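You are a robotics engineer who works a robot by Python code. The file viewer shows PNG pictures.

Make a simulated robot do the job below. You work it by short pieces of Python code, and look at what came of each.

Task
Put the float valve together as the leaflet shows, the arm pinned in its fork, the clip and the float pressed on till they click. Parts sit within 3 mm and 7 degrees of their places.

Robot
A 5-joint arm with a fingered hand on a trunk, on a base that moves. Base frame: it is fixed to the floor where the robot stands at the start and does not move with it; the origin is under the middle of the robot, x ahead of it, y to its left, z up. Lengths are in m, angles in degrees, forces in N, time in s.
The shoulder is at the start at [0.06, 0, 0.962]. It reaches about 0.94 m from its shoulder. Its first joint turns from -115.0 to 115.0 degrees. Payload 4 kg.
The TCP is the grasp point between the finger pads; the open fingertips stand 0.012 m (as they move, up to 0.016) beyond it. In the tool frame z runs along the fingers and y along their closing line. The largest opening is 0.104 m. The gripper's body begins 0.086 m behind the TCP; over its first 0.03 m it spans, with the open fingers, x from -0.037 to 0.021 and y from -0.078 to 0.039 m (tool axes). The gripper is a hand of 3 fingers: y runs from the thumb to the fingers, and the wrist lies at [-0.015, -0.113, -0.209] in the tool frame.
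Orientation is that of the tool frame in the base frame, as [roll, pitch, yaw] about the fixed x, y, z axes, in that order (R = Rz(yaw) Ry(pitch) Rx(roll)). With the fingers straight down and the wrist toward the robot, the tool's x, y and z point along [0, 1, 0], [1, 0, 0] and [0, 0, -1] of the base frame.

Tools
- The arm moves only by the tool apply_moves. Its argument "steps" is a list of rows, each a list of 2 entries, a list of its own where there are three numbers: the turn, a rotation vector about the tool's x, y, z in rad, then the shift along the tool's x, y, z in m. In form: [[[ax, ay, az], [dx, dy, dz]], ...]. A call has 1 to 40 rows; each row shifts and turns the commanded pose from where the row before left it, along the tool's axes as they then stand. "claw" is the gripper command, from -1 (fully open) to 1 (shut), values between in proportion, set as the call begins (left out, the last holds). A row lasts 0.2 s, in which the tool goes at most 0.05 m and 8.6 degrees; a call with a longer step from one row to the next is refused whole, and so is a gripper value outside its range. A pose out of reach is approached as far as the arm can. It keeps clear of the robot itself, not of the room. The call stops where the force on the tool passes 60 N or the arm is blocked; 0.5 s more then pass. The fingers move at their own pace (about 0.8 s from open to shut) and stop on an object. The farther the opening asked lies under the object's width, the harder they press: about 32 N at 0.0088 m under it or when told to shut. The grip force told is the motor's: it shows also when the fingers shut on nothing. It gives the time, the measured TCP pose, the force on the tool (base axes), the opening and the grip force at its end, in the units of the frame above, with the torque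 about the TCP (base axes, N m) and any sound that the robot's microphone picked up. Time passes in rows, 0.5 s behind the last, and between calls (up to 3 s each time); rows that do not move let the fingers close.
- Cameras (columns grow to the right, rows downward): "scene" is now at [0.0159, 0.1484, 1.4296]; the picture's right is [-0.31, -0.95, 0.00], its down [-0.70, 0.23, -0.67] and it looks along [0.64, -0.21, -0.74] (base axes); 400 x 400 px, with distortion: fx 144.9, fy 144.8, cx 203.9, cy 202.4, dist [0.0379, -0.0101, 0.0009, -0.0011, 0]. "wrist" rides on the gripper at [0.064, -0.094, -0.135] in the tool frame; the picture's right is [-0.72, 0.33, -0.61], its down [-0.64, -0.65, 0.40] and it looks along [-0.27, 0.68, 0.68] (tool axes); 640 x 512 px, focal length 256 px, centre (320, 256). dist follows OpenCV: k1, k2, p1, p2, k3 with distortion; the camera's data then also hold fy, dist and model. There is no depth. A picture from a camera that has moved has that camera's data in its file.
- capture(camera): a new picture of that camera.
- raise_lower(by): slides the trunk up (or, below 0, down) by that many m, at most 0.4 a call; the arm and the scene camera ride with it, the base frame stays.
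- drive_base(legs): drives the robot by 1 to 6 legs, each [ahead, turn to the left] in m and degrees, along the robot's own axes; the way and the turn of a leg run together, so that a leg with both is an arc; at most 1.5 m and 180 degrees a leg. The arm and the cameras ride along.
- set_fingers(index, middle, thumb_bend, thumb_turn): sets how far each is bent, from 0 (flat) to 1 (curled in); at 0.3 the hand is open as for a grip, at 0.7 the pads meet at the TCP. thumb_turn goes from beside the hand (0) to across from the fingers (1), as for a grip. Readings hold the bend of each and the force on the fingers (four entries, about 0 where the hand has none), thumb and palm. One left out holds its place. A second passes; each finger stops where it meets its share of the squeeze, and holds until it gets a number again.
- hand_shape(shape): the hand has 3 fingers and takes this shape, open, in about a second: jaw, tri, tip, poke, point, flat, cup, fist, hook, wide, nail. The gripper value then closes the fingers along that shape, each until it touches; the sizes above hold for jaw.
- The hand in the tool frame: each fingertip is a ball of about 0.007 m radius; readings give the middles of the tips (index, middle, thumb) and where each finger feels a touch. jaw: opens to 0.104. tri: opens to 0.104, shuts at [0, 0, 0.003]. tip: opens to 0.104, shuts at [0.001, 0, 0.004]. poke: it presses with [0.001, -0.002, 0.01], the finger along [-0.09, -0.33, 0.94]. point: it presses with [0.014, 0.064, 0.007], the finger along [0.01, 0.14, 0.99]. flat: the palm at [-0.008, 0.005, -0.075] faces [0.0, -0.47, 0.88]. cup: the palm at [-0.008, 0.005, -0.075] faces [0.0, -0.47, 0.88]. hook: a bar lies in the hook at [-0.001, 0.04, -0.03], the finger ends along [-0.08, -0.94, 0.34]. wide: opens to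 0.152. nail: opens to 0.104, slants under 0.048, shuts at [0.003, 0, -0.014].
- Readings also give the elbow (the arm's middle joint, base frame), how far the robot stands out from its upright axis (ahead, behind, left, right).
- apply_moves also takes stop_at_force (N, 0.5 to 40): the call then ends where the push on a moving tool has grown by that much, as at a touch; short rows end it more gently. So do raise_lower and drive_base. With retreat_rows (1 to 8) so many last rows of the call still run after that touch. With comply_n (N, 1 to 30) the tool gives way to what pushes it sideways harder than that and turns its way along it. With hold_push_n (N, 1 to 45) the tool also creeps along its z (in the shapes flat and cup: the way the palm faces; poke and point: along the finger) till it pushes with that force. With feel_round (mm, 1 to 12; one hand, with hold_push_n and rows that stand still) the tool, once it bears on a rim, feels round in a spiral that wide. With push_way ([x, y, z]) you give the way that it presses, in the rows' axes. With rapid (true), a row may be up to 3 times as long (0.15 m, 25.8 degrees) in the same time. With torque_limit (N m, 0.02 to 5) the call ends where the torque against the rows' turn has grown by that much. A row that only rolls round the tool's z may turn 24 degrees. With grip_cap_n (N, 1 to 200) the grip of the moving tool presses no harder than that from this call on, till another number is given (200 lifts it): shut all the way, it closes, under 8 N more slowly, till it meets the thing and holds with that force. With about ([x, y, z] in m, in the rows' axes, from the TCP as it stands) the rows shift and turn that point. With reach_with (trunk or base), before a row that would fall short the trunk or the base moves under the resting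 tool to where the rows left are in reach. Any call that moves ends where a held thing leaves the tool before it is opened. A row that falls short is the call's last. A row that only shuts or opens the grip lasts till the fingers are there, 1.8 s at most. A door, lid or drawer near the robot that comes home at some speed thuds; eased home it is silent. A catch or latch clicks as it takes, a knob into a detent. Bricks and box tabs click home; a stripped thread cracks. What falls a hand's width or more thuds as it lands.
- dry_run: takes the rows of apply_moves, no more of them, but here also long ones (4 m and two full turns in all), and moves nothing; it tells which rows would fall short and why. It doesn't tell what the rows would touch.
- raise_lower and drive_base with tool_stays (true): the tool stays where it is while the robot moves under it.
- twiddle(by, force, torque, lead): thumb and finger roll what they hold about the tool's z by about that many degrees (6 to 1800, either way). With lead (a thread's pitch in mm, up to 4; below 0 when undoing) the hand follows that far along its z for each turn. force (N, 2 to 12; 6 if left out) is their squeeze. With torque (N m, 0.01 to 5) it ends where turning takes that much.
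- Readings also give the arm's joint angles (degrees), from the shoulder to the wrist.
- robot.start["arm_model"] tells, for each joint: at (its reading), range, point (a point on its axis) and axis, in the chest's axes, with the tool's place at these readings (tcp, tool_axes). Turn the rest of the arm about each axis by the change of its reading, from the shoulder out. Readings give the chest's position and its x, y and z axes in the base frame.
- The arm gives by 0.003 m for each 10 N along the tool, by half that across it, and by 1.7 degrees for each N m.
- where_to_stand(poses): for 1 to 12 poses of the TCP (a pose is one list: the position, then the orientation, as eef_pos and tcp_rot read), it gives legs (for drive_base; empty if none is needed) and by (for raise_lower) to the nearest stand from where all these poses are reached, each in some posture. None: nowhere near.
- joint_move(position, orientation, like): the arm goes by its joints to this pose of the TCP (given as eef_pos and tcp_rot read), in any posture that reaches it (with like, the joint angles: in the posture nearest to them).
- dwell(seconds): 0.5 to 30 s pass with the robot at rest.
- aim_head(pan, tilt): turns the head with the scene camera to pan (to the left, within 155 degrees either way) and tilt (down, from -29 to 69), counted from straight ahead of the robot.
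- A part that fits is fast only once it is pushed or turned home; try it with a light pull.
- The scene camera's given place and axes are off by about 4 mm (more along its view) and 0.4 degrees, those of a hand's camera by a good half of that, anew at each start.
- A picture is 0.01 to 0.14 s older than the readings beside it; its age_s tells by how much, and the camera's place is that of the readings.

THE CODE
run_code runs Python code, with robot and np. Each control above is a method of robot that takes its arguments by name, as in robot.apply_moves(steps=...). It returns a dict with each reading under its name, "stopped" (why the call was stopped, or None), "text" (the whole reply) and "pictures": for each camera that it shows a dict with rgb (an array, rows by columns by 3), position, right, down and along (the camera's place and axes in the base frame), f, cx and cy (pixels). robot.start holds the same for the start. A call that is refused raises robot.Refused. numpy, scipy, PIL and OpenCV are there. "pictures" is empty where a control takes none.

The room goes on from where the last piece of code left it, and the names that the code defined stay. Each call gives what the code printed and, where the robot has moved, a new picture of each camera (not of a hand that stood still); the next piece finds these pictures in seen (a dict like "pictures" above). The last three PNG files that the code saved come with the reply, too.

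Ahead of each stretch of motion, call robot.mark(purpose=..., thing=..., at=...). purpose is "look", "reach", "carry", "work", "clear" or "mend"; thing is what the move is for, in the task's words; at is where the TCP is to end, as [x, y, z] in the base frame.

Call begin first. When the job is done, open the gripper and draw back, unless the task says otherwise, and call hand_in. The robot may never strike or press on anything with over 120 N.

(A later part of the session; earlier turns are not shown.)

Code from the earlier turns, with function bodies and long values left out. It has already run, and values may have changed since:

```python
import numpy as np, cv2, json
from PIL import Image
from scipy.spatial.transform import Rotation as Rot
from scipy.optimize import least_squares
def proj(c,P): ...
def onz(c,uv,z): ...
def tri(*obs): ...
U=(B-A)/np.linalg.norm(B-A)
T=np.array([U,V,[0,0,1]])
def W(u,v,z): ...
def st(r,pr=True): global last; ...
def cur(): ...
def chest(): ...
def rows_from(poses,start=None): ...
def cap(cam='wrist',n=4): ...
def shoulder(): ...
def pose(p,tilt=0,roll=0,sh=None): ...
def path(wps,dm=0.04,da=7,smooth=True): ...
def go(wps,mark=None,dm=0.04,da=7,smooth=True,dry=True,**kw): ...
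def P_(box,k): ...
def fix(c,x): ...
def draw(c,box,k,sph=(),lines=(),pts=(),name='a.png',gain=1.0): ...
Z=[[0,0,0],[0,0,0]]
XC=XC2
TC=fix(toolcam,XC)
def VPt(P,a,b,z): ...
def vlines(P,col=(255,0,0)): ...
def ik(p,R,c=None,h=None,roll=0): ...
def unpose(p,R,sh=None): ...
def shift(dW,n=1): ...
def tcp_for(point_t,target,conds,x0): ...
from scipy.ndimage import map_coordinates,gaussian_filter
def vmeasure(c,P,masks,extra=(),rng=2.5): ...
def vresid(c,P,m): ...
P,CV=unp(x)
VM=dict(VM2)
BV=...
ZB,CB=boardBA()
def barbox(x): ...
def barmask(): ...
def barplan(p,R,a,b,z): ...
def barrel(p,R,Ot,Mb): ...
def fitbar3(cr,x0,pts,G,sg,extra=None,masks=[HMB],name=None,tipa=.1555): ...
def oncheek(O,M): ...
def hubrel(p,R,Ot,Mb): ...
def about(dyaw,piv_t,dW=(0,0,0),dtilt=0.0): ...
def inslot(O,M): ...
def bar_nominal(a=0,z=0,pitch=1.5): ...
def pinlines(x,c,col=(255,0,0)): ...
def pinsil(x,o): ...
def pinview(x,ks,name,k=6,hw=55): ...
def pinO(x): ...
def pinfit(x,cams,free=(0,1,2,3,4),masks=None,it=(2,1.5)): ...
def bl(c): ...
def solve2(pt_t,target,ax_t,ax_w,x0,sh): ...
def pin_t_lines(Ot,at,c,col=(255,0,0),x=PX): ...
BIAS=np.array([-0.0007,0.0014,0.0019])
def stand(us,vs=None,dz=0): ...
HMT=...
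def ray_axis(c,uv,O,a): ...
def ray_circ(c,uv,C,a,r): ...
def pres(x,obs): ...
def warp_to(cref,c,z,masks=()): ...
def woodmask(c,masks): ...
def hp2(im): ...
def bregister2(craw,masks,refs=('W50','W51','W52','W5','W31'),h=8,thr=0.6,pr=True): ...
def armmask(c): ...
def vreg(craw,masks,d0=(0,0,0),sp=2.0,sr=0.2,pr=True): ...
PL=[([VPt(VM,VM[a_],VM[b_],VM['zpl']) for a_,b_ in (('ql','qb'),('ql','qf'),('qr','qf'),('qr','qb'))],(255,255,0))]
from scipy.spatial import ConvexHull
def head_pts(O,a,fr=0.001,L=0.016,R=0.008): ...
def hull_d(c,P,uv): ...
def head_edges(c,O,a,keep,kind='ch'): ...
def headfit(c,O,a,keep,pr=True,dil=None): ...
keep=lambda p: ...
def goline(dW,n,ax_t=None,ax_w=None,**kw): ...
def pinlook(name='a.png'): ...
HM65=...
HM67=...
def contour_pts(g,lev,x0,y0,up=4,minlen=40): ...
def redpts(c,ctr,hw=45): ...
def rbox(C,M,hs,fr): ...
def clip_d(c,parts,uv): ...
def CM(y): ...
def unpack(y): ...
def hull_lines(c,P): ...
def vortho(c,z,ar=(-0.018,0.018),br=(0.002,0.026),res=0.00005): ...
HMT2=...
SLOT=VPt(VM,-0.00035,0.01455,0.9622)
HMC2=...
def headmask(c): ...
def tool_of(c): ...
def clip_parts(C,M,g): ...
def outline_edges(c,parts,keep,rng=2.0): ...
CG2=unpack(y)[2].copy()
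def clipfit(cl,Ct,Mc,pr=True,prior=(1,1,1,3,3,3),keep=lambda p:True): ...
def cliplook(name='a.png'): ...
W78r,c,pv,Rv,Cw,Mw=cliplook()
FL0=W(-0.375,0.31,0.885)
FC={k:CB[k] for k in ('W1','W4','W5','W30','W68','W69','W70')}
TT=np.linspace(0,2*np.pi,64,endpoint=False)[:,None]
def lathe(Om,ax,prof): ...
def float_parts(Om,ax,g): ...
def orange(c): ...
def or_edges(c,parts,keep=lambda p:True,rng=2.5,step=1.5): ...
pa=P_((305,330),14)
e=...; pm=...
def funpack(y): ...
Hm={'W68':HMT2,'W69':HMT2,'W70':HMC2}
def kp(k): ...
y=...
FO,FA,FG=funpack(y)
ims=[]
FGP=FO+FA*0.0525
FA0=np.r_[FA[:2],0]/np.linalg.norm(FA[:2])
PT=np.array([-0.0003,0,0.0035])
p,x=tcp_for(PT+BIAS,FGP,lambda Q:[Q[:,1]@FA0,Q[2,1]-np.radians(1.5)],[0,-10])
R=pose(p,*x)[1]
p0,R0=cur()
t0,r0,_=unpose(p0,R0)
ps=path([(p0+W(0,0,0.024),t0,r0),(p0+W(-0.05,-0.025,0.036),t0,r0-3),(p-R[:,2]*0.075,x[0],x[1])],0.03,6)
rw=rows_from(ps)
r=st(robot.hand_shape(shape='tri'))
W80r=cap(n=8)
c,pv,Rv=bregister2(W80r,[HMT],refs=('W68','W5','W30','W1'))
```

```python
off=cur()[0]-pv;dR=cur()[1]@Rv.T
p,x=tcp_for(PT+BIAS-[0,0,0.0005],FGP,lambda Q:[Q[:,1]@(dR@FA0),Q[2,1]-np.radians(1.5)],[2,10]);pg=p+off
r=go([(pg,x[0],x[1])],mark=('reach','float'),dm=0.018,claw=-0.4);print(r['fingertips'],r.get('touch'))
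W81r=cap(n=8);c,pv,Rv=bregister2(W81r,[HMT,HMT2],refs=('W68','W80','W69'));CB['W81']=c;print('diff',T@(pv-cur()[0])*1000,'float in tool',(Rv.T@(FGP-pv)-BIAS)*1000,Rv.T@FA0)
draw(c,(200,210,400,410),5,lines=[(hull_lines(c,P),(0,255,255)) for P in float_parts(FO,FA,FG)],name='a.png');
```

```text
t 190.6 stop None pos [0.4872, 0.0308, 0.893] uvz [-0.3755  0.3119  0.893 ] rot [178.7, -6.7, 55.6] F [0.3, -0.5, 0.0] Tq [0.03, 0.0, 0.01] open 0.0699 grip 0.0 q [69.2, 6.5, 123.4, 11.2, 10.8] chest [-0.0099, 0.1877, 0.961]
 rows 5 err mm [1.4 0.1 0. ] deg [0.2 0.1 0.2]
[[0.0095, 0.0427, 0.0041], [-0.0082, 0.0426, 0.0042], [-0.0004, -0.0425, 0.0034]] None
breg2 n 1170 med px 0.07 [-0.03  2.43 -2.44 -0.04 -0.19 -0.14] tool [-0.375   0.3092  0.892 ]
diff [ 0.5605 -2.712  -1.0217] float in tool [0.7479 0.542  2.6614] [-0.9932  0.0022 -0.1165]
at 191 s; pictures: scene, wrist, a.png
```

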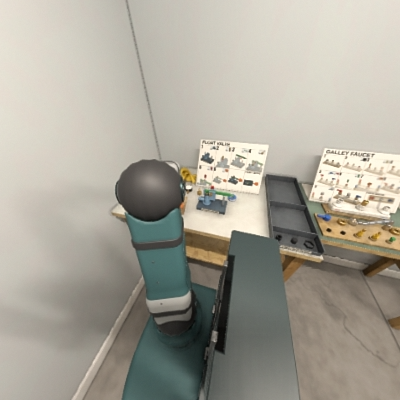

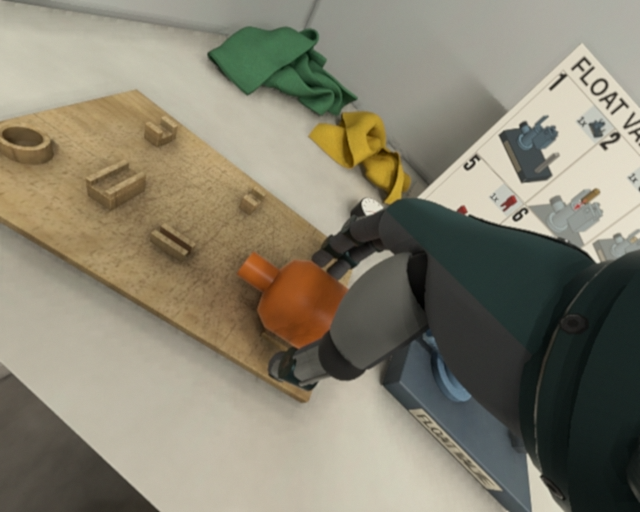

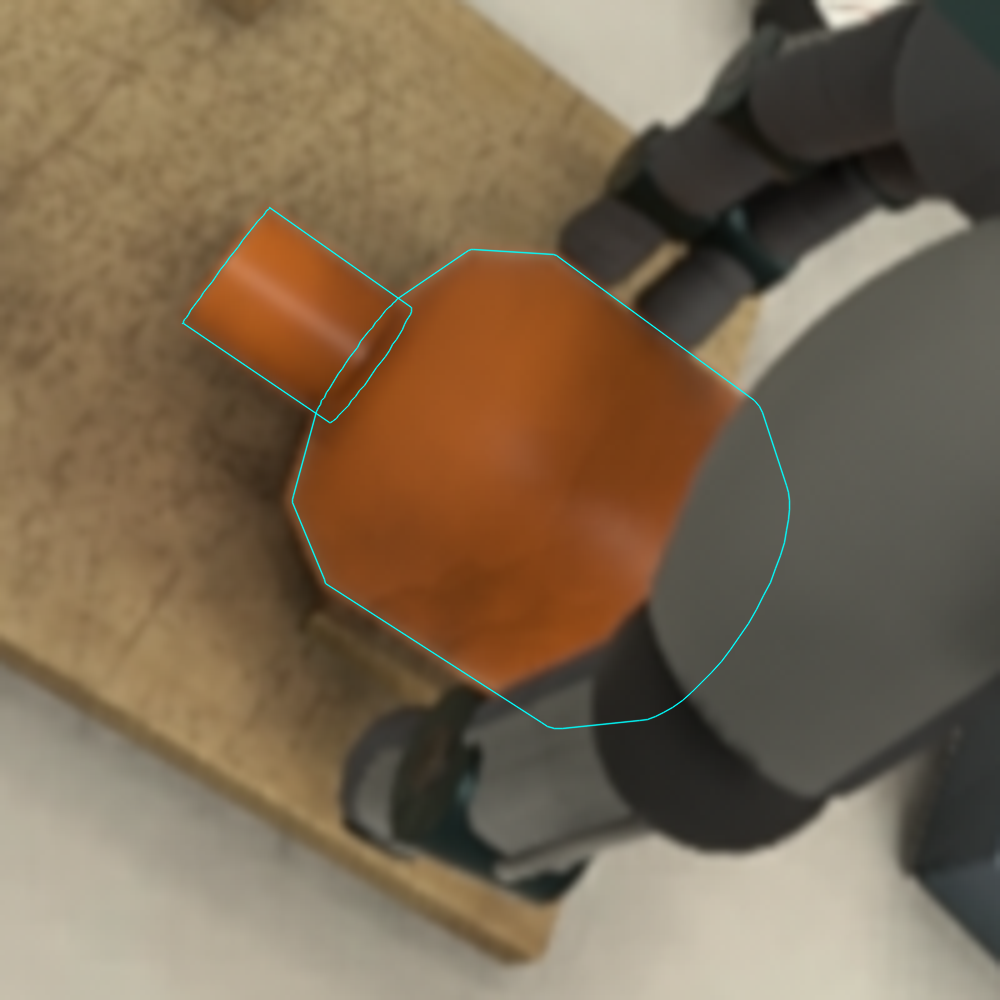

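```python
Ft=Rv.T@(FO-pv);Fa=Rv.T@FA0
r=st(robot.apply_moves(steps=[Z]*3,claw=1,grip_cap_n=24));print(r.get('touch'),r['finger forces'],r['fingertips'])
if min(r['finger forces'][0],r['finger forces'][1],r['finger forces'][4])>2:
    robot.mark(purpose='carry',thing='float',at=(cur()[0]+[0,0,0.025]).tolist())
    r=st(robot.apply_moves(steps=shift([0,0,0.008],2)+shift([0,0,0.017],2)));print(r.get('touch'),r['finger forces'],r['fingertips'])
W82r=cap(n=8);cl=dict(TC);cl['rgb']=W82r['rgb']
draw(cl,(200,210,400,410),5,lines=[(hull_lines(cl,P),(0,255,255)) for P in float_parts(Ft,Fa,FG)],name='a.png');
# spigot from the registered valve views
ims=[]
SP0=VPt(VM,0.11,0,0.953)
for k in ['W60','W65','W67','W71']:
    c_=CV[k];m=proj(c_,SP0)[0].astype(int);x0=int(np.clip(m[0]-35,0,570));y0=int(np.clip(m[1]-35,0,442));print(k,x0,y0);ims.append(draw(c_,(x0,y0,x0+70,y0+70),9,name=None))
Image.fromarray(np.vstack([np.hstack(ims[:2]),np.hstack(ims[2:])])).save('b.png')
```

```text
t 192.3 stop None pos [0.4872, 0.0308, 0.8929] uvz [-0.3755  0.3119  0.8929] rot [178.7, -6.7, 55.6] F [-0.3, 0.4, -0.3] Tq [0.04, -0.01, -0.03] open 0.0454 grip 23.3 q [69.2, 6.5, 123.4, 11.2, 10.8] chest [-0.0098, 0.1877, 0.961]
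[[0.0082, 0.0268, 0.0051], [-0.0094, 0.0271, 0.0035], [-0.0002, -0.0271, 0.0027]] [12.1, 10.7, 0.0, 0.1, 22.3, 0.0] [[0.0082, 0.0308, 0.0042], [-0.0094, 0.0309, 0.0037], [-0.0006, -0.0324, 0.0037]]
t 193.5 stop None pos [0.4876, 0.0317, 0.916] uvz [-0.3764  0.3115  0.916 ] rot [178.7, -6.8, 55.6] F [-0.1, 1.0, 0.1] Tq [-0.01, 0.0, -0.01] open 0.0448 grip 24.0 q [69.1, 4.3, 121.7, 15.2, 10.8] chest [-0.0099, 0.1877, 0.961]
[[0.0083, 0.0271, 0.0052], [-0.0093, 0.0276, 0.0026], [0.0003, -0.0276, 0.0022]] [11.9, 10.6, 0.1, 0.0, 22.6, 0.0] [[0.0082, 0.0308, 0.0042], [-0.0094, 0.0309, 0.0037], [-0.0006, -0.0324, 0.0037]]
W60 213 442
W65 199 384
W67 225 366
W71 318 377
at 193 s; pictures: scene, wrist, a.png, b.png
```

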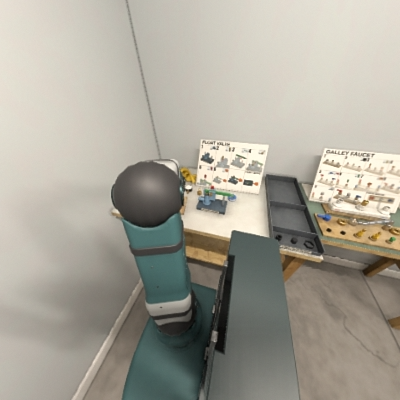

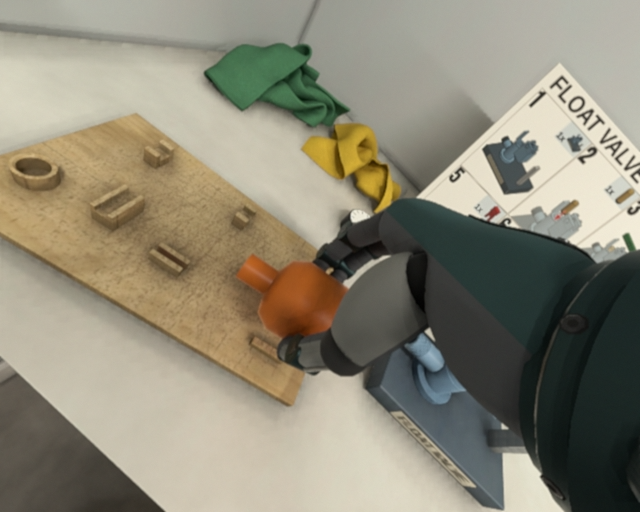

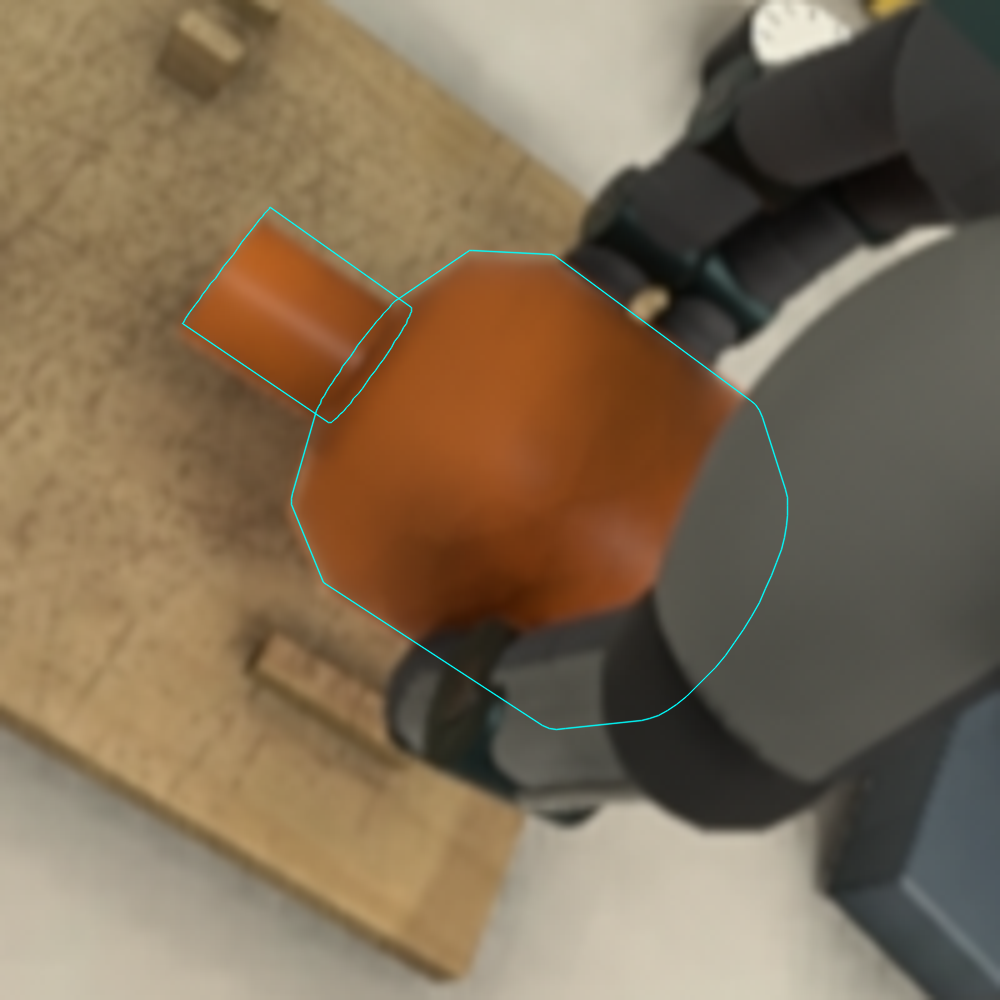

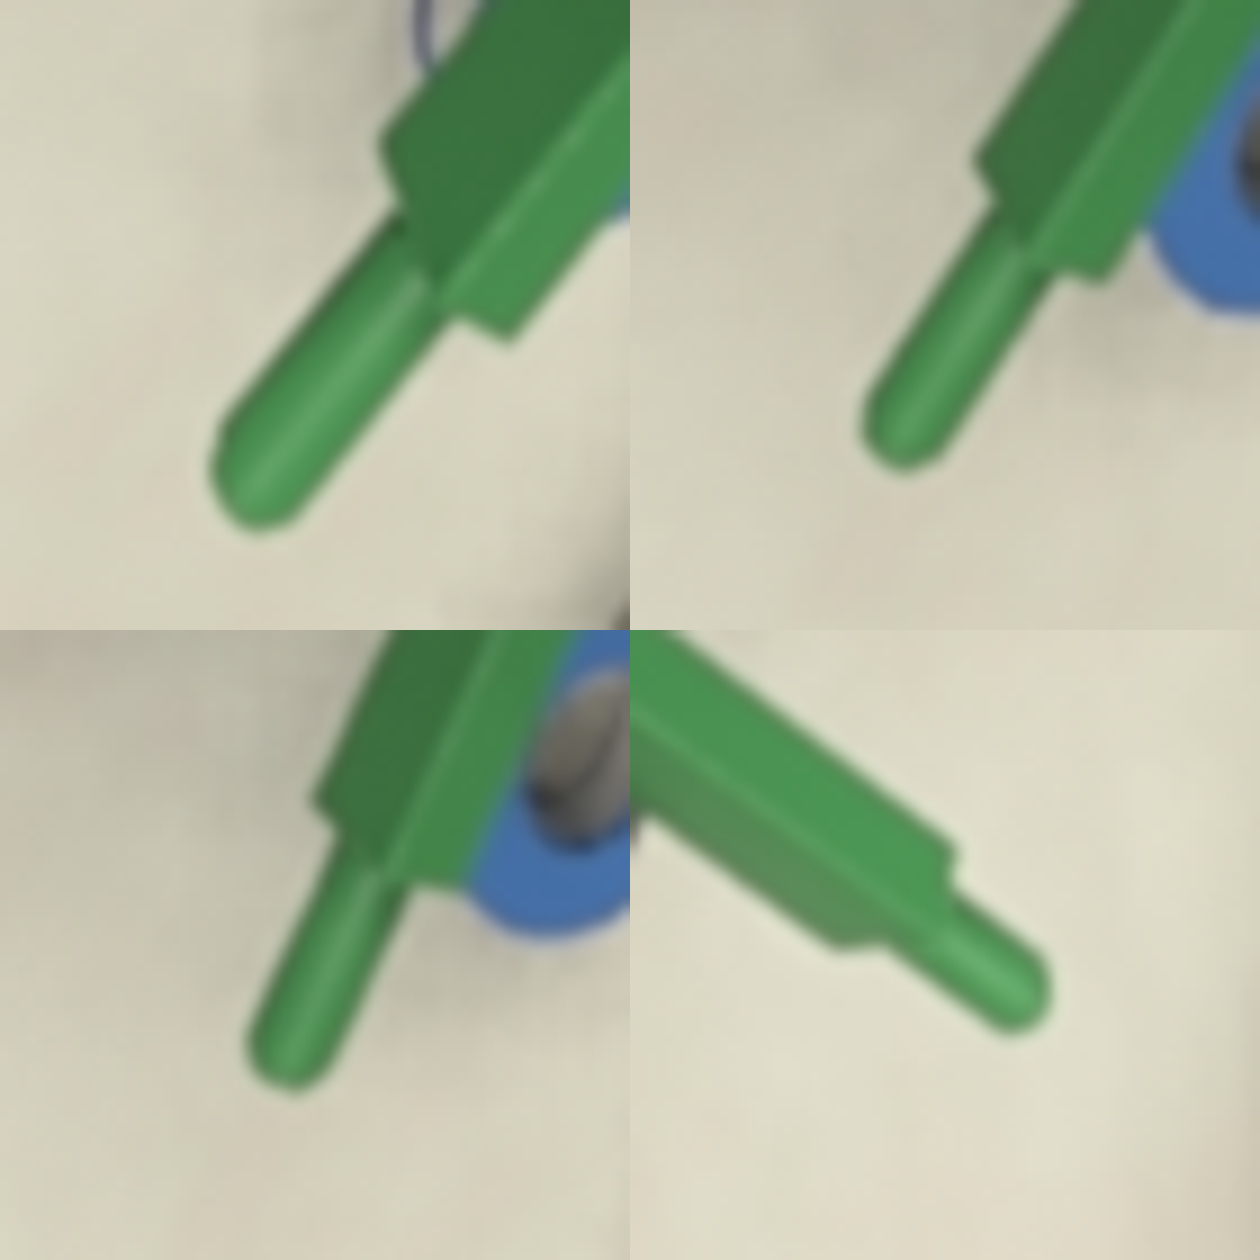

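```python
HMF=np.array([[274,350],[284,333],[300,332],[328,325],[333,305],[347,285],[345,275],[312,260],[318,245],[335,232],[385,205],[400,195],[640,200],[640,512],[540,512],[505,410],[430,327],[352,380],[310,378],[278,364]],np.float32)
HMFT=np.array([[274,350],[284,333],[300,332],[328,325],[333,305],[347,285],[400,245],[430,327],[352,380],[310,378],[278,364]],np.float32)
def floatfit(cl,Ft,Fa,prior=(1,1,0.5,3,1.5),keep=lambda p:True,pr=True):
    C=Ft+Fa*0.0525;ey=np.array([0,1.,0]);ez=np.cross(ey,Fa);ez/=np.linalg.norm(ez)
    def mk(y):
        a2=Fa+np.radians(y[3])*ey+np.radians(y[4])*ez;a2/=np.linalg.norm(a2);return C+y[:3]*1e-3-a2*0.0525,a2
    y=np.zeros(6)
    for rg in (3.5,2,2):
        sel=or_edges(cl,float_parts(*mk(y),FG),lambda p:keep(p) and cv2.pointPolygonTest(HMFT,(float(p[0]),float(p[1])),True)<-3,rg,1.0)
        r=least_squares(lambda y:np.r_[(clip_d(cl,float_parts(*mk(y),FG),sel)-y[5])/0.4,y[:5]/np.array(prior),y[5]/0.15],y,loss='soft_l1');y=r.x
    if pr: print('floatfit',len(sel),y.round(2),np.median(np.abs(r.fun)).round(2),np.sqrt(np.diag(np.linalg.pinv(r.jac.T@r.jac))).round(2))
    return mk(y)+(sel,)
c81=dict(TC);c81['rgb']=W81r['rgb'];Fb,Fab,_=floatfit(c81,Ft,Fa);print(Fb*1000,Fab,Ft*1000,Fa)
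F1,Fa1,sel=floatfit(cl,Ft,Fa);print(F1*1000,Fa1)
def gr_edges(c,parts,keep=lambda p:True,rng=2.5,step=1.5):
    f=gaussian_filter(c['rgb'].astype(float),(0.4,0.4,0));ds=np.arange(-rng-.5,rng+.51,.125);out=[]
    for j,P in enumerate(parts):
        q=proj(c,P);hl=q[ConvexHull(q).vertices];hl=np.vstack([hl,hl[:1]]);s=np.r_[0,np.cumsum(np.linalg.norm(np.diff(hl,axis=0),axis=1))];ss=np.arange(0,s[-1],step)
        Q=np.stack([np.interp(ss,s,hl[:,i]) for i in (0,1)],1);tg=np.roll(Q,-1,0)-np.roll(Q,1,0);tg/=np.linalg.norm(tg,axis=1)[:,None];n=np.stack([tg[:,1],-tg[:,0]],1)
        dO=np.min([hull_d(c,o,Q) for i,o in enumerate(parts) if i!=j],0)
        for p_,n_,do in zip(Q,n,dO):
            if do<1 or not keep(p_) or not(rng+2<p_[0]<638-rng and rng+2<p_[1]<510-rng): continue
            qq=p_+n_*ds[:,None]-.5;pr=np.stack([map_coordinates(f[...,ch],[qq[:,1],qq[:,0]],order=1) for ch in range(3)],1);ci,co=pr[:4].mean(0),pr[-4:].mean(0)
            if ci[1]<1.3*ci[0] or ci[1]<1.25*ci[2] or (co[1]>1.2*co[0] and co[1]>1.1*co[2]) or np.linalg.norm(ci-co)<30: continue
            g=(pr-ci)@(co-ci)/np.sum((co-ci)**2);i=np.where((g[:-1]<0.5)&(g[1:]>=0.5))[0]
            if len(i)==1: i=i[0];out.append(p_+n_*(ds[i]+.125*(0.5-g[i])/(g[i+1]-g[i])))
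    return np.array(out).reshape(-1,2)
def arm_frame(y): return VPt(VM,y[0]*1e-3,y[1]*1e-3,y[2]*1e-3),T.T@Rot.from_euler('ZYX',[y[3],y[4],y[5]],degrees=True).as_matrix()
def arm_parts(y):
    Oa,M=arm_frame(y);L=y[6]*1e-3;Ls=y[7]*1e-3;rs=y[8]*1e-3
    return [rbox(Oa+M[:,0]*(L-0.038)/2,M,[(L+0.038)/2,y[9]*5e-4,y[10]*5e-4],0.0006),lathe(Oa+M[:,0]*L,M[:,0],[(-0.002,rs),(Ls-0.0025,rs),(Ls,rs-0.0017)])]
AY0=np.array([-0.9,0,956.3,0,1.2,0,100,20,4,10,14,0]);AV={k:CV[k] for k in ('W65','W67','W71','W73')}
AV['W78']=vreg(W78r,[HMC2,headmask(fix(W78r,XC))]+armmask(W78r),pr=False)[0]
AH={'W65':HM65,'W67':HM67,'W71':HMC2,'W73':HMC2,'W78':HMC2};y=AY0.copy()
for rg in (4,2.5,2):
    sl={k:gr_edges(AV[k],arm_parts(y),lambda p:cv2.pointPolygonTest(AH[k],(float(p[0]),float(p[1])),True)<-4 and (T@onz(AV[k],p,0.956))[0]>-0.172,rg) for k in AV}
    r=least_squares(lambda y:np.r_[np.concatenate([(clip_d(AV[k],arm_parts(y),sl[k])-y[11])/0.4 for k in AV]),(y-AY0)/np.array([.1,.3,.3,1,1,1,2,2,.5,.3,.3,.2])],y,loss='soft_l1');y=r.x
AY=y.copy();print(AY.round(2),np.median(np.abs(r.fun))*.4,np.sqrt(np.diag(np.linalg.pinv(r.jac.T@r.jac))).round(2))
Oa,Ma=arm_frame(AY);SPB=Oa+Ma[:,0]*AY[6]*1e-3;SPT=SPB+Ma[:,0]*AY[7]*1e-3;SPA=Ma[:,0];print(T@SPB,T@SPT,T@SPA)
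ims=[]
for k in ['W65','W67','W71','W78']:
    c_=AV[k];m=proj(c_,SP0-U*0.01)[0].astype(int);x0=int(np.clip(m[0]-45,0,550));y0=int(np.clip(m[1]-45,0,422));ims.append(draw(c_,(x0,y0,x0+90,y0+90),6,lines=[(hull_lines(c_,P),(255,0,0)) for P in arm_parts(AY)],name=None))
Image.fromarray(np.vstack([np.hstack(ims[:2]),np.hstack(ims[2:])])).save('b.png')
```

```text
floatfit 181 [ 0.29 -0.63 -0.79 -1.17 -1.48 -0.04] 0.29 [0.14 0.26 0.38 0.47 0.71 0.1 ]
[52.2506  2.2631 11.5717] [-0.9897 -0.0182 -0.1421] [52.1494  1.8212 11.016 ] [-0.9932  0.0022 -0.1165]
floatfit 217 [-0.14 -1.1  -1.39 -1.05 -4.47 -0.09] 0.32 [0.14 0.24 0.37 0.65 0.96 0.11]
[51.3669  1.6867 13.664 ] [-0.981  -0.0161 -0.1933]
[ -0.9   -0.16 956.66  -0.32   0.22   0.52 100.11  20.61   4.23   9.65  15.05  -0.01] 0.12043977418957424 [0.1  0.19 0.33 0.11 0.19 1.04 0.18 0.14 0.13 0.28 0.32 0.16]
[-0.1012  0.3856  0.9563] [-0.0806  0.3855  0.9562] [ 1.     -0.0056 -0.0038]
at 193 s; pictures: b.png
```

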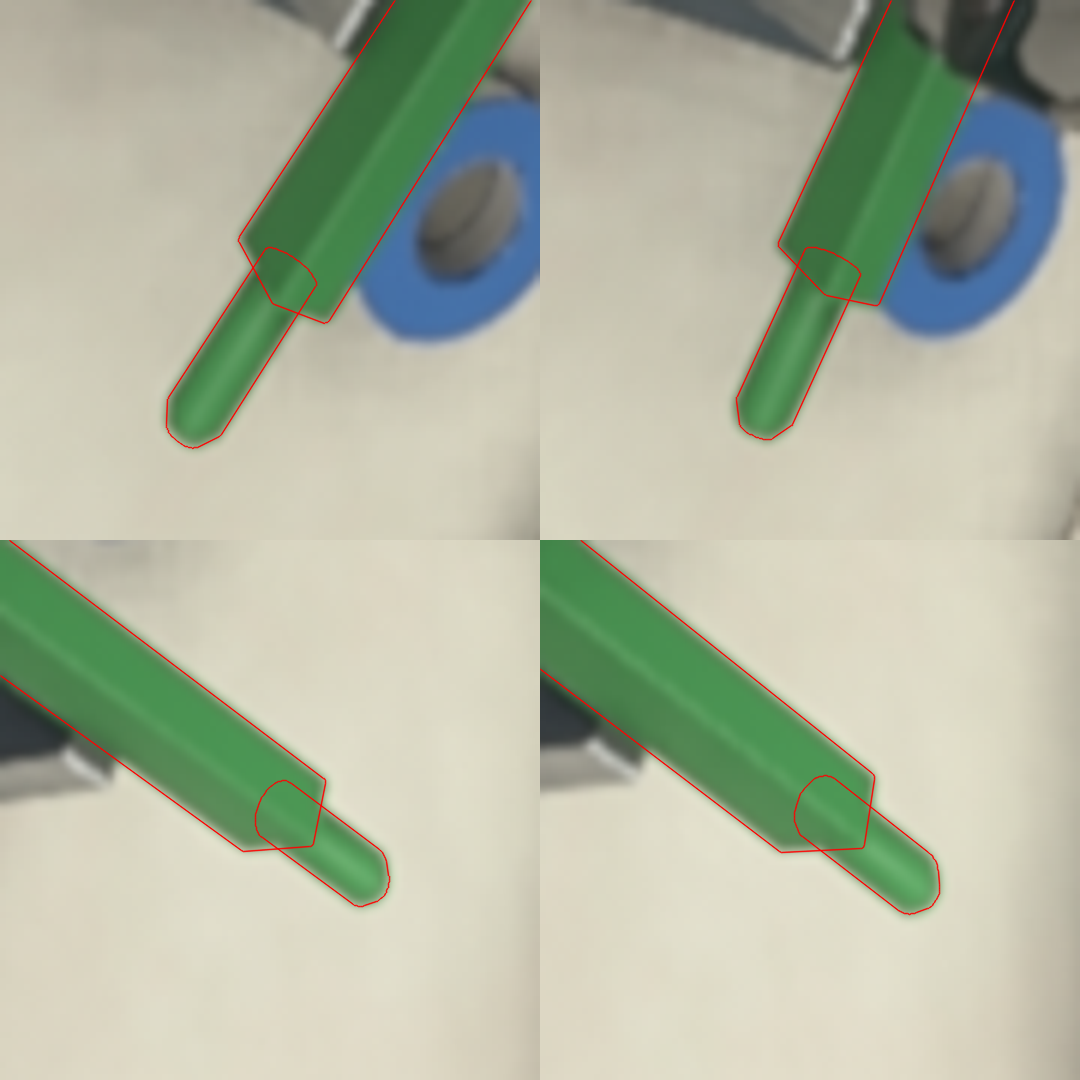

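```python
F2=F1-(Fb-Ft)*0.7;Fa2=Fa1-(Fab-Fa)*0.7;Fa2/=np.linalg.norm(Fa2);print(F2*1000,Fa2)
for us in (0.06,0.09,0.12,0.15):
    sh,ch=stand(us);p,x,R,e=solve2(F2,SPT+SPA*0.012,Fa2,SPA,[3,10],sh);print(us,x.round(1),round(e,4),(T@R[:,1]).round(2),ik(p,R,ch,chest()[1],x[1]))
```

```text
[51.296   1.3774 13.2751] [-0.9845 -0.0019 -0.1755]
0.06 [58.5  5.5] 0.0277 [0.02 0.53 0.85] [ 83.6  14.2 143.2 -72.8   5.5]
0.09 [24.5 10.7] 0.0 [0.   0.92 0.4 ] [ 80.8   1.9 128.1 -11.5  10.8]
0.12 [ 5.9 15.2] 0.0 [0.   1.   0.08] [ 77.9   6.8 112.4  17.9  15.2]
0.15 [-3.3 18.8] 0.0 [ 0.    1.   -0.08] [ 75.1  12.  102.6  31.7  18.8]
at 193 s; pictures: none, as the robot has not moved
```

```python
sh,ch=stand(0.133);p,x,R,e=solve2(F2,SPT+SPA*0.014,Fa2,SPA,[1,16],sh);print(x)
hd=Rot.from_euler('z',chest()[1],degrees=True).apply([1,0,0]);D=(sh-shoulder())@hd;print(D)
ph=p+[0,0,0.072];pre=ph-hd*D;print(T@pre);p0,R0=cur()
wps=[(p0+W(0.006,0.015,0.06),x[0],12),(pre,x[0],x[1])]
for P_k,R_k in path(wps,0.025,7): print((T@(P_k+R_k@(F2+Fa2*0.083))).round(3),end=' ')
r=go(wps,mark=('carry','float'),dm=0.025)
robot.mark(purpose='carry',thing='float',at=ph.tolist())
r=st(robot.drive_base(legs=[[float(D),0]]));print(T@shoulder(),chest(),r.get('touch'),r['finger forces'])
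def clipmask(c):
    P=np.vstack(clip_parts(SLOT+W(0,0.0005,0.0235),T.T,CG2));P=P[P[:,2]>0.96];q=proj(c,P);return q[ConvexHull(q).vertices].astype(np.float32)
def floatlook(name='a.png',box=(170,190,370,390),k=5):
    raw=cap(n=10);cl=dict(TC);cl['rgb']=raw['rgb'];Fm,Fx,sel=floatfit(cl,F1,Fa1);fm=[proj(cl,P) for P in float_parts(Fm,Fx,FG)];fm=[q[ConvexHull(q).vertices].astype(np.float32) for q in fm]
    c0=fix(raw,XC);c,pv,Rv=vreg(raw,[HMF,headmask(c0),clipmask(c0)]+fm+armmask(raw))
    Fm=Fm-(Fb-Ft)*0.7;Fx=Fx-(Fab-Fa)*0.7;Fx/=np.linalg.norm(Fx);Mw=pv+Rv@Fm;Aw=Rv@Fx
    print('mouth rel spigot tip',(T@(Mw-SPT)*1000).round(1),'axis deg (v,z)',np.degrees((T@(Aw-SPA))[1:]).round(1))
    draw(c,box,k,lines=[(hull_lines(c,P),(0,255,255)) for P in float_parts(Mw,Aw,FG)]+[(hull_lines(c,P),(255,0,0)) for P in arm_parts(AY)]+vlines(VM),name=name);return raw,c,pv,Rv,Fm,Fx
W83r,c,pv,Rv,Fm,Fx=floatlook(box=(60,130,360,400),k=4)
```

```text
[ 1.9173 16.5758]
-0.31460454904260926
[-0.3284  0.3843  1.032 ]
[-0.347  0.321  0.93 ] [-0.345  0.326  0.951] [-0.341  0.333  0.974] [-0.333  0.344  0.994] [-0.32   0.359  1.01 ] [-0.308  0.374  1.022] [-0.298  0.385  1.028] t 195.3 stop None pos [0.5024, -0.054, 1.0342] uvz [-0.3284  0.384   1.0342] rot [179.3, -10.4, 43.3] F [-0.1, -0.1, -0.8] Tq [0.02, 0.03, 0.03] open 0.0446 grip 23.9 q [76.8, 5.7, 100.1, 35.4, 16.7] chest [-0.0099, 0.1878, 0.961]
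 rows 7 err mm [ 0.  -0.2  2.2] deg [ 0.   0.1 -0.1]
t 197.6 stop None pos [0.2747, -0.268, 1.0348] uvz [-0.0159  0.3834  1.0348] rot [179.3, -10.4, 43.4] F [0.4, 0.0, -0.3] Tq [0.0, -0.02, 0.0] open 0.0446 grip 24.4 q [76.8, 5.5, 100.3, 35.2, 16.6] chest [-0.2379, -0.0274, 0.9616]
[ 0.1318 -0.1432  0.9616] (array([-0.2379, -0.0274,  0.9616]), np.float64(43.22919823465575)) [[0.0076, 0.0264, 0.0053], [-0.0096, 0.0277, 0.003], [0.0005, -0.0273, 0.0028]] [11.8, 10.5, 0.0, 0.1, 22.5, 0.0]
floatfit 216 [ 0.41 -0.81 -1.2  -0.08 -1.02 -0.28] 0.31 [0.12 0.23 0.35 0.6  0.88 0.1 ]
vreg n 87 med 0.23 [-0.12 -0.46  3.61 -0.08 -0.77  0.06] tool [-0.0172  0.3863  1.0296] diff [-1.2576  2.8073 -5.1854]
mouth rel spigot tip [10.4  1.3 70.4] axis deg (v,z) [0.3 0.5]
at 198 s; pictures: scene, wrist, a.png
```

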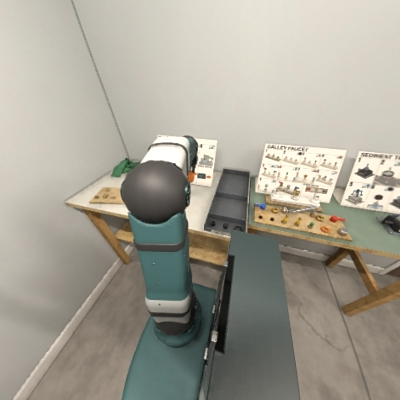

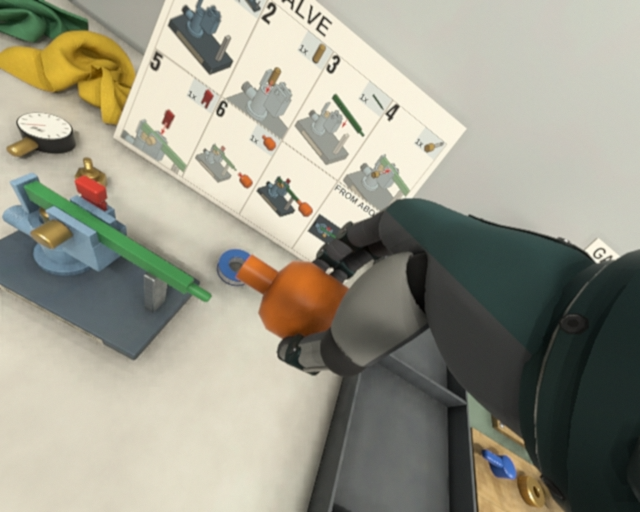

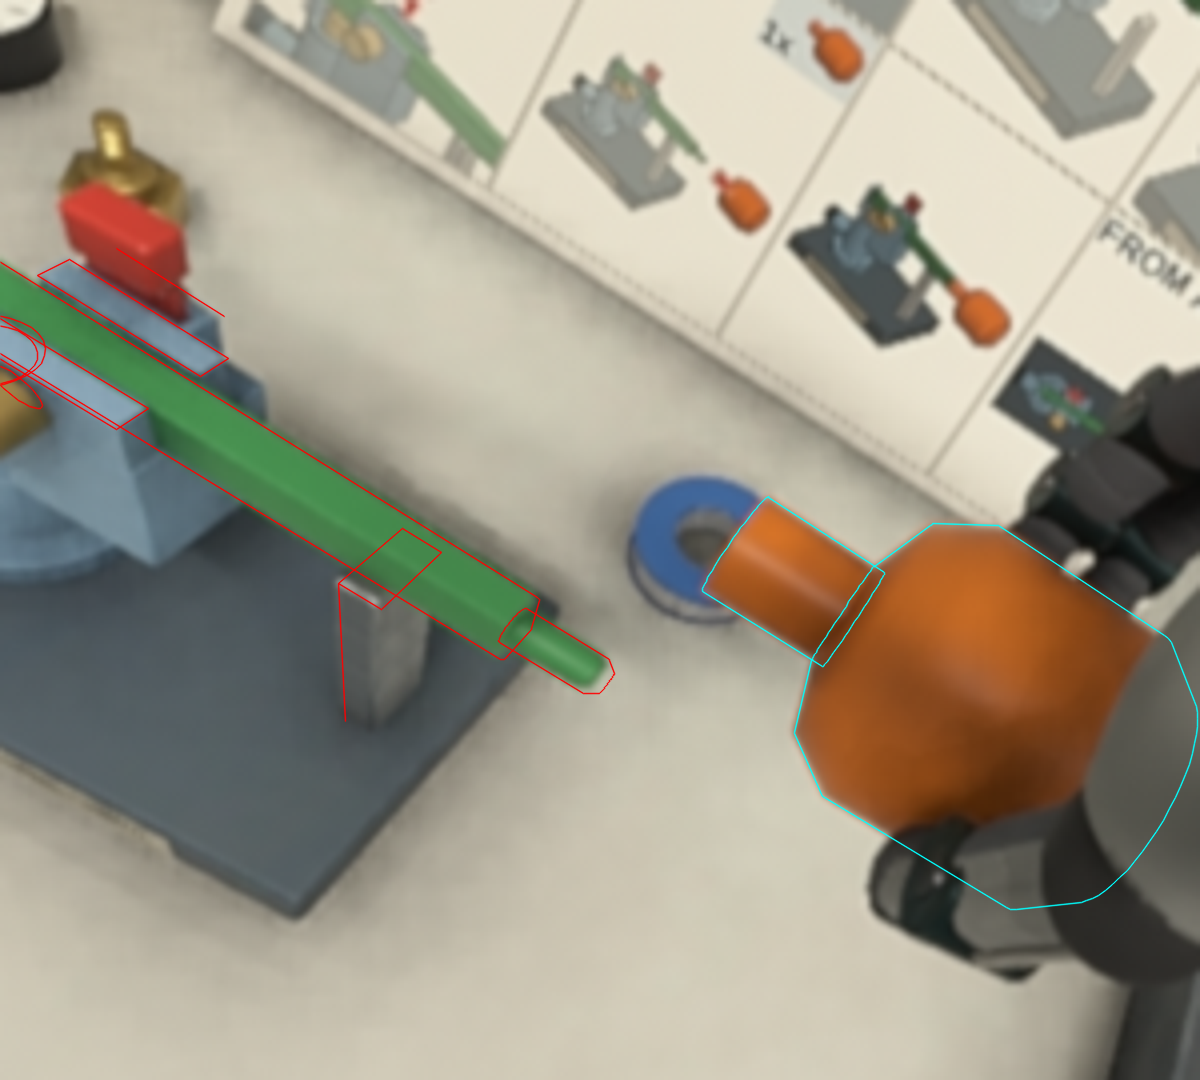

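```python
def vreg2(craw,masks,gmasks,sp=1.5,sr=0.2,pr=True):
    c0=fix(craw,XC);x=np.zeros(6);sc=np.array([sp]*3+[sr]*3);AP=arm_parts(AY)
    for rg in (4.5,3.5,2.5,1.75):
        c=fix(c0,np.r_[x,0]);m=vmeasure(c,VM,masks,(),rg);ge=gr_edges(c,AP,lambda p:all(cv2.pointPolygonTest(q,(float(p[0]),float(p[1])),True)<-4 for q in gmasks) and (T@onz(c,p,0.956))[0]>-0.172,rg,2)
        def f(x):
            c=fix(c0,np.r_[x,0]);r=np.r_[vresid(c,VM,m)/0.4,clip_d(c,AP,ge)/0.4];return np.r_[np.sign(r)*np.sqrt(2*(np.sqrt(1+r*r)-1)+1e-12),x/sc]
        r=least_squares(f,x,x_scale=sc);x=r.x
    c=fix(c0,np.r_[x,0]);p,R=tool_of(c)
    if pr: print('vreg2 n',len(m[0]),len(ge),'med',np.median(np.abs(vresid(c,VM,m))).round(2),np.median(np.abs(clip_d(c,AP,ge))).round(2),x.round(2),'tool',T@p,'diff',(T@(p-cur()[0])*1000).round(1))
    return c,p,R
def floatlook(name='a.png',box=(170,190,370,390),k=5,raw=None):
    raw=cap(n=10) if raw is None else raw;cl=dict(TC);cl['rgb']=raw['rgb'];Fm,Fx,sel=floatfit(cl,F1,Fa1);fm=[proj(cl,P) for P in float_parts(Fm,Fx,FG)];fm=[q[ConvexHull(q).vertices].astype(np.float32) for q in fm]
    c0=fix(raw,XC);c,pv,Rv=vreg2(raw,[HMF,headmask(c0),clipmask(c0)]+fm+armmask(raw),fm)
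    Fm=Fm-(Fb-Ft)*0.7;Fx=Fx-(Fab-Fa)*0.7;Fx/=np.linalg.norm(Fx);Mw=pv+Rv@Fm;Aw=Rv@Fx
    print('mouth rel spigot tip',(T@(Mw-SPT)*1000).round(1),'axis deg (v,z)',np.degrees((T@(Aw-SPA))[1:]).round(1),'mouth in tool',(Fm*1000).round(1))
    draw(c,box,k,lines=[(hull_lines(c,P),(0,255,255)) for P in float_parts(Mw,Aw,FG)]+[(hull_lines(c,P),(255,0,0)) for P in arm_parts(AY)]+vlines(VM)+PL,name=name);return raw,c,pv,Rv,Fm,Fx
W83r,c,pv,Rv,Fm,Fx=floatlook(box=(0,140,300,380),k=4,raw=W83r);CV['W83']=c
```

```text
floatfit 216 [ 0.41 -0.81 -1.2  -0.08 -1.02 -0.28] 0.31 [0.12 0.23 0.35 0.6  0.88 0.1 ]
vreg2 n 88 117 med 0.25 0.34 [-0.13  1.34  1.91  0.14 -0.52  0.26] tool [-0.0162  0.3847  1.0304] diff [-0.3  1.2 -4.4]
mouth rel spigot tip [11.3 -0.1 71.2] axis deg (v,z) [0.2 0.4] mouth in tool [51.5  0.6 13. ]
at 198 s; pictures: a.png
```

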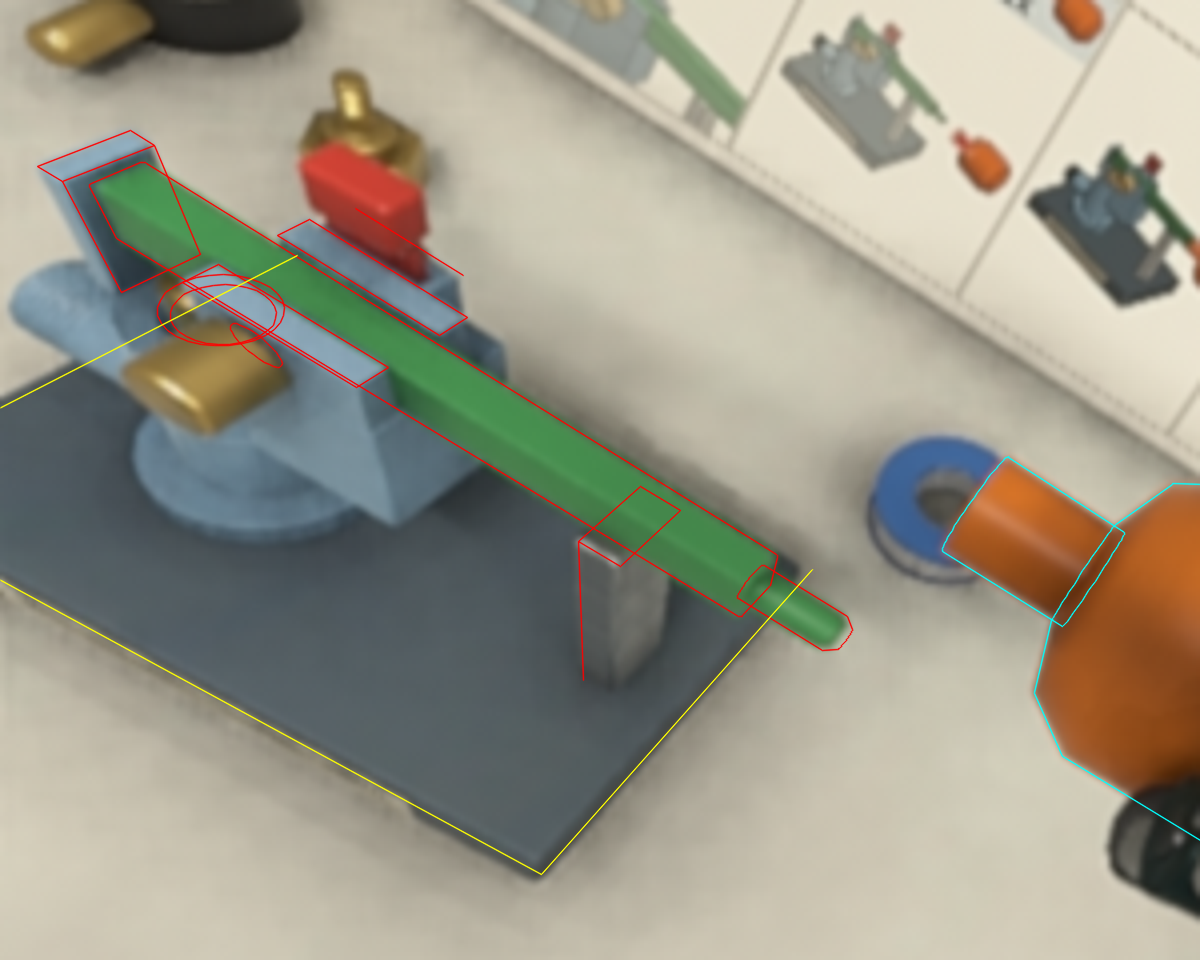

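```python
off=cur()[0]-pv;dR=cur()[1]@Rv.T
p,x,R,e=solve2(Fm,SPT+SPA*0.008+[0,0,0.0005],Fx,SPA,[2,16],shoulder());print(x)
r=go([(p+off*0.6,x[0],x[1])],mark=('carry','float'),dm=0.018)
W84r,c,pv,Rv,Fm,Fx=floatlook(box=(150,170,350,350),k=6);CV['W84']=c
```

```text
[ 5.1325 17.0014]
t 199.0 stop None pos [0.2774, -0.2668, 0.9615] uvz [-0.0187  0.3844  0.9615] rot [176.0, -11.2, 44.0] F [1.1, 0.3, -0.1] Tq [0.04, 0.03, 0.02] open 0.0446 grip 24.2 q [76.6, 7.6, 111.2, 18.9, 16.8] chest [-0.2377, -0.0271, 0.9616]
 rows 5 err mm [ 0.7  0.7 -0.4] deg [-0.1 -0.1 -0.1]
floatfit 214 [ 0.08 -0.37 -0.47  0.04 -0.87 -0.02] 0.37 [0.11 0.21 0.3  0.55 0.81 0.08]
vreg2 n 61 138 med 0.24 0.07 [ 0.33 -0.16  0.83  0.   -0.12 -0.02] tool [-0.0193  0.3843  0.9603] diff [-0.6 -0.1 -1.2]
mouth rel spigot tip [ 8.5 -0.   0.9] axis deg (v,z) [ 0.3 -0.1] mouth in tool [51.2  1.  13.6]
at 199 s; pictures: scene, wrist, a.png
```

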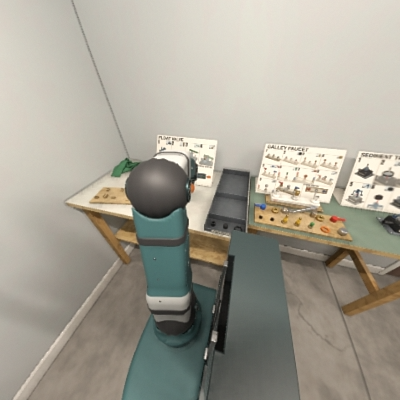

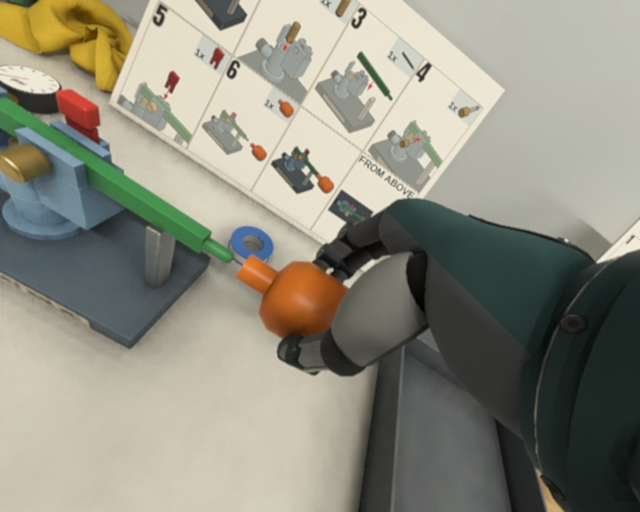

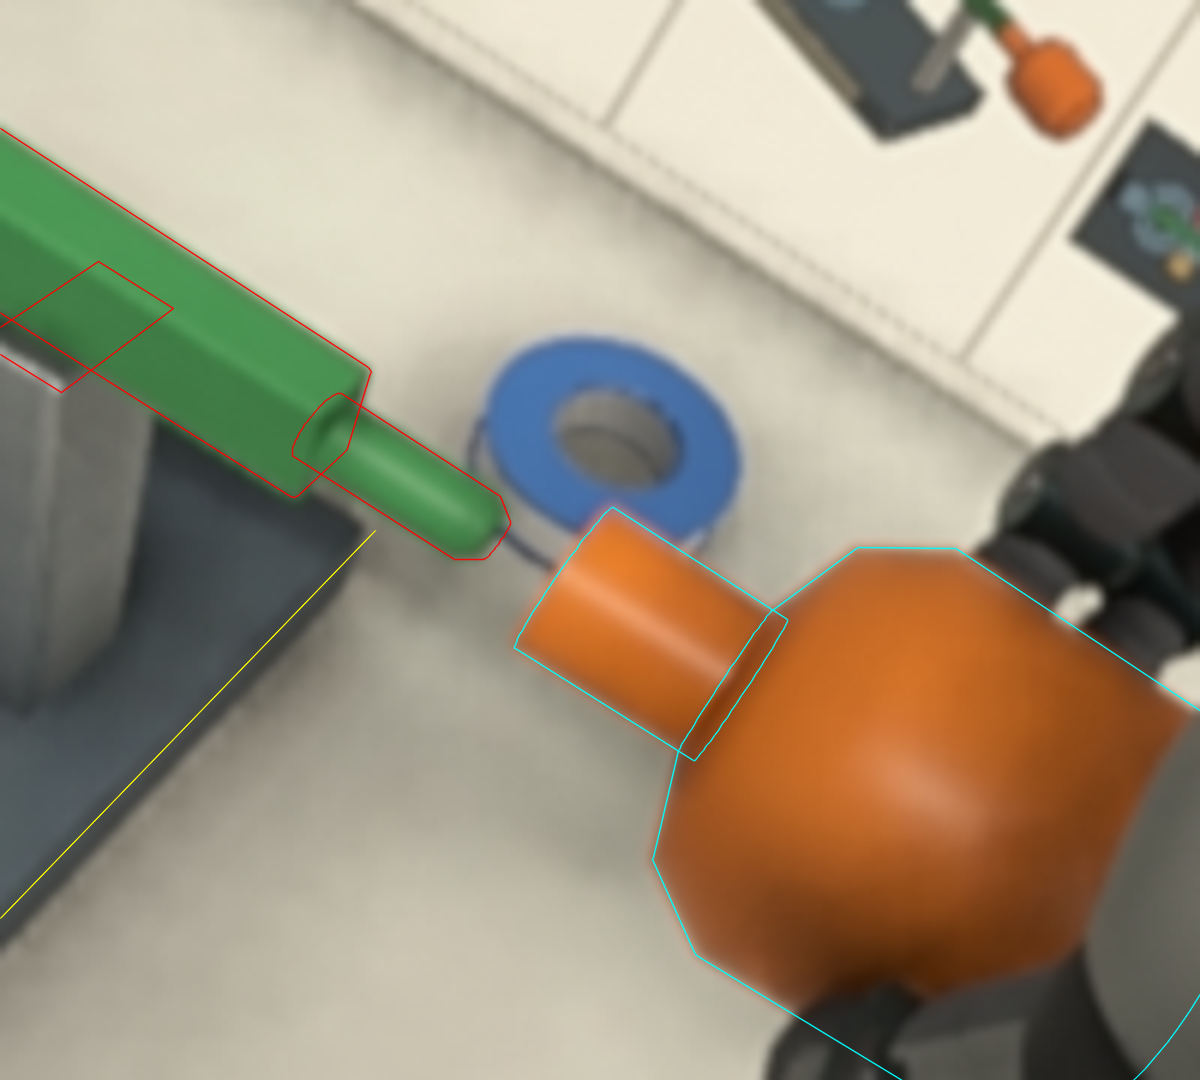

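```python
def goaxis(ds,pt,ax_t,**kw):
    p0,R0=cur();t0,r0,_=unpose(p0,R0);p0,R0=pose(p0,t0,r0);P0=p0+R0@pt;aw=R0@ax_t;x=[t0,r0];ps=[]
    for d in ds:
        p,x,R,e=solve2(pt,P0+d,ax_t,aw,x,shoulder());ps.append(pose(p,*x))
    r=st(robot.apply_moves(steps=rows_from(ps,(p0,R0)),**kw));print(' moved',(T@(cur()[0]-p0)*1000).round(1),'F uvz',(T@np.array(r['ft_force'])).round(1),r.get('touch'),r['finger forces'],r['fingertips'],[l for l in r['text'].split('\n') if 'heard' in l]);return r
robot.mark(purpose='carry',thing='float',at=(cur()[0]-SPA*0.021).tolist())
r=goaxis([-SPA*0.003*i for i in range(1,8)],Fm,Fx,stop_at_force=3.5)
W85r,c,pv,Rv,Fm,Fx=floatlook(box=(150,170,350,350),k=6)
```

```text
t 200.8 stop None pos [0.2935, -0.2518, 0.9601] uvz [-0.0407  0.3846  0.9601] rot [-177.5, -11.3, 42.7] F [-0.6, -0.5, 0.8] Tq [0.04, 0.01, -0.03] open 0.0442 grip 23.8 q [74.6, 11.3, 104.4, 28.3, 19.4] chest [-0.2376, -0.0271, 0.9616]
 moved [-22.    0.1  -1.4] F uvz [ 0.8 -0.   0.8] [[0.0087, 0.0255, 0.0046], [-0.0088, 0.0268, 0.0033], [0.0001, -0.0269, 0.0019]] [11.9, 10.5, 0.0, 0.1, 22.5, 0.0] [[0.0079, 0.0302, 0.0039], [-0.0094, 0.0309, 0.0037], [-0.0006, -0.0324, 0.0037]] []
floatfit 215 [ 0.11 -0.43 -0.52 -0.82 -2.92 -0.06] 0.3 [0.09 0.21 0.31 0.54 0.81 0.07]
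vreg2 n 98 109 med 0.24 0.06 [-0.46 -0.34  3.38 -0.07 -0.48  0.12] tool [-0.0413  0.3865  0.9577] diff [-0.6  1.9 -2.4]
mouth rel spigot tip [-13.6   2.4  -3.4] axis deg (v,z) [-0.4  1.6] mouth in tool [50.8  1.7 15.4]
at 201 s; pictures: scene, wrist, a.png
```

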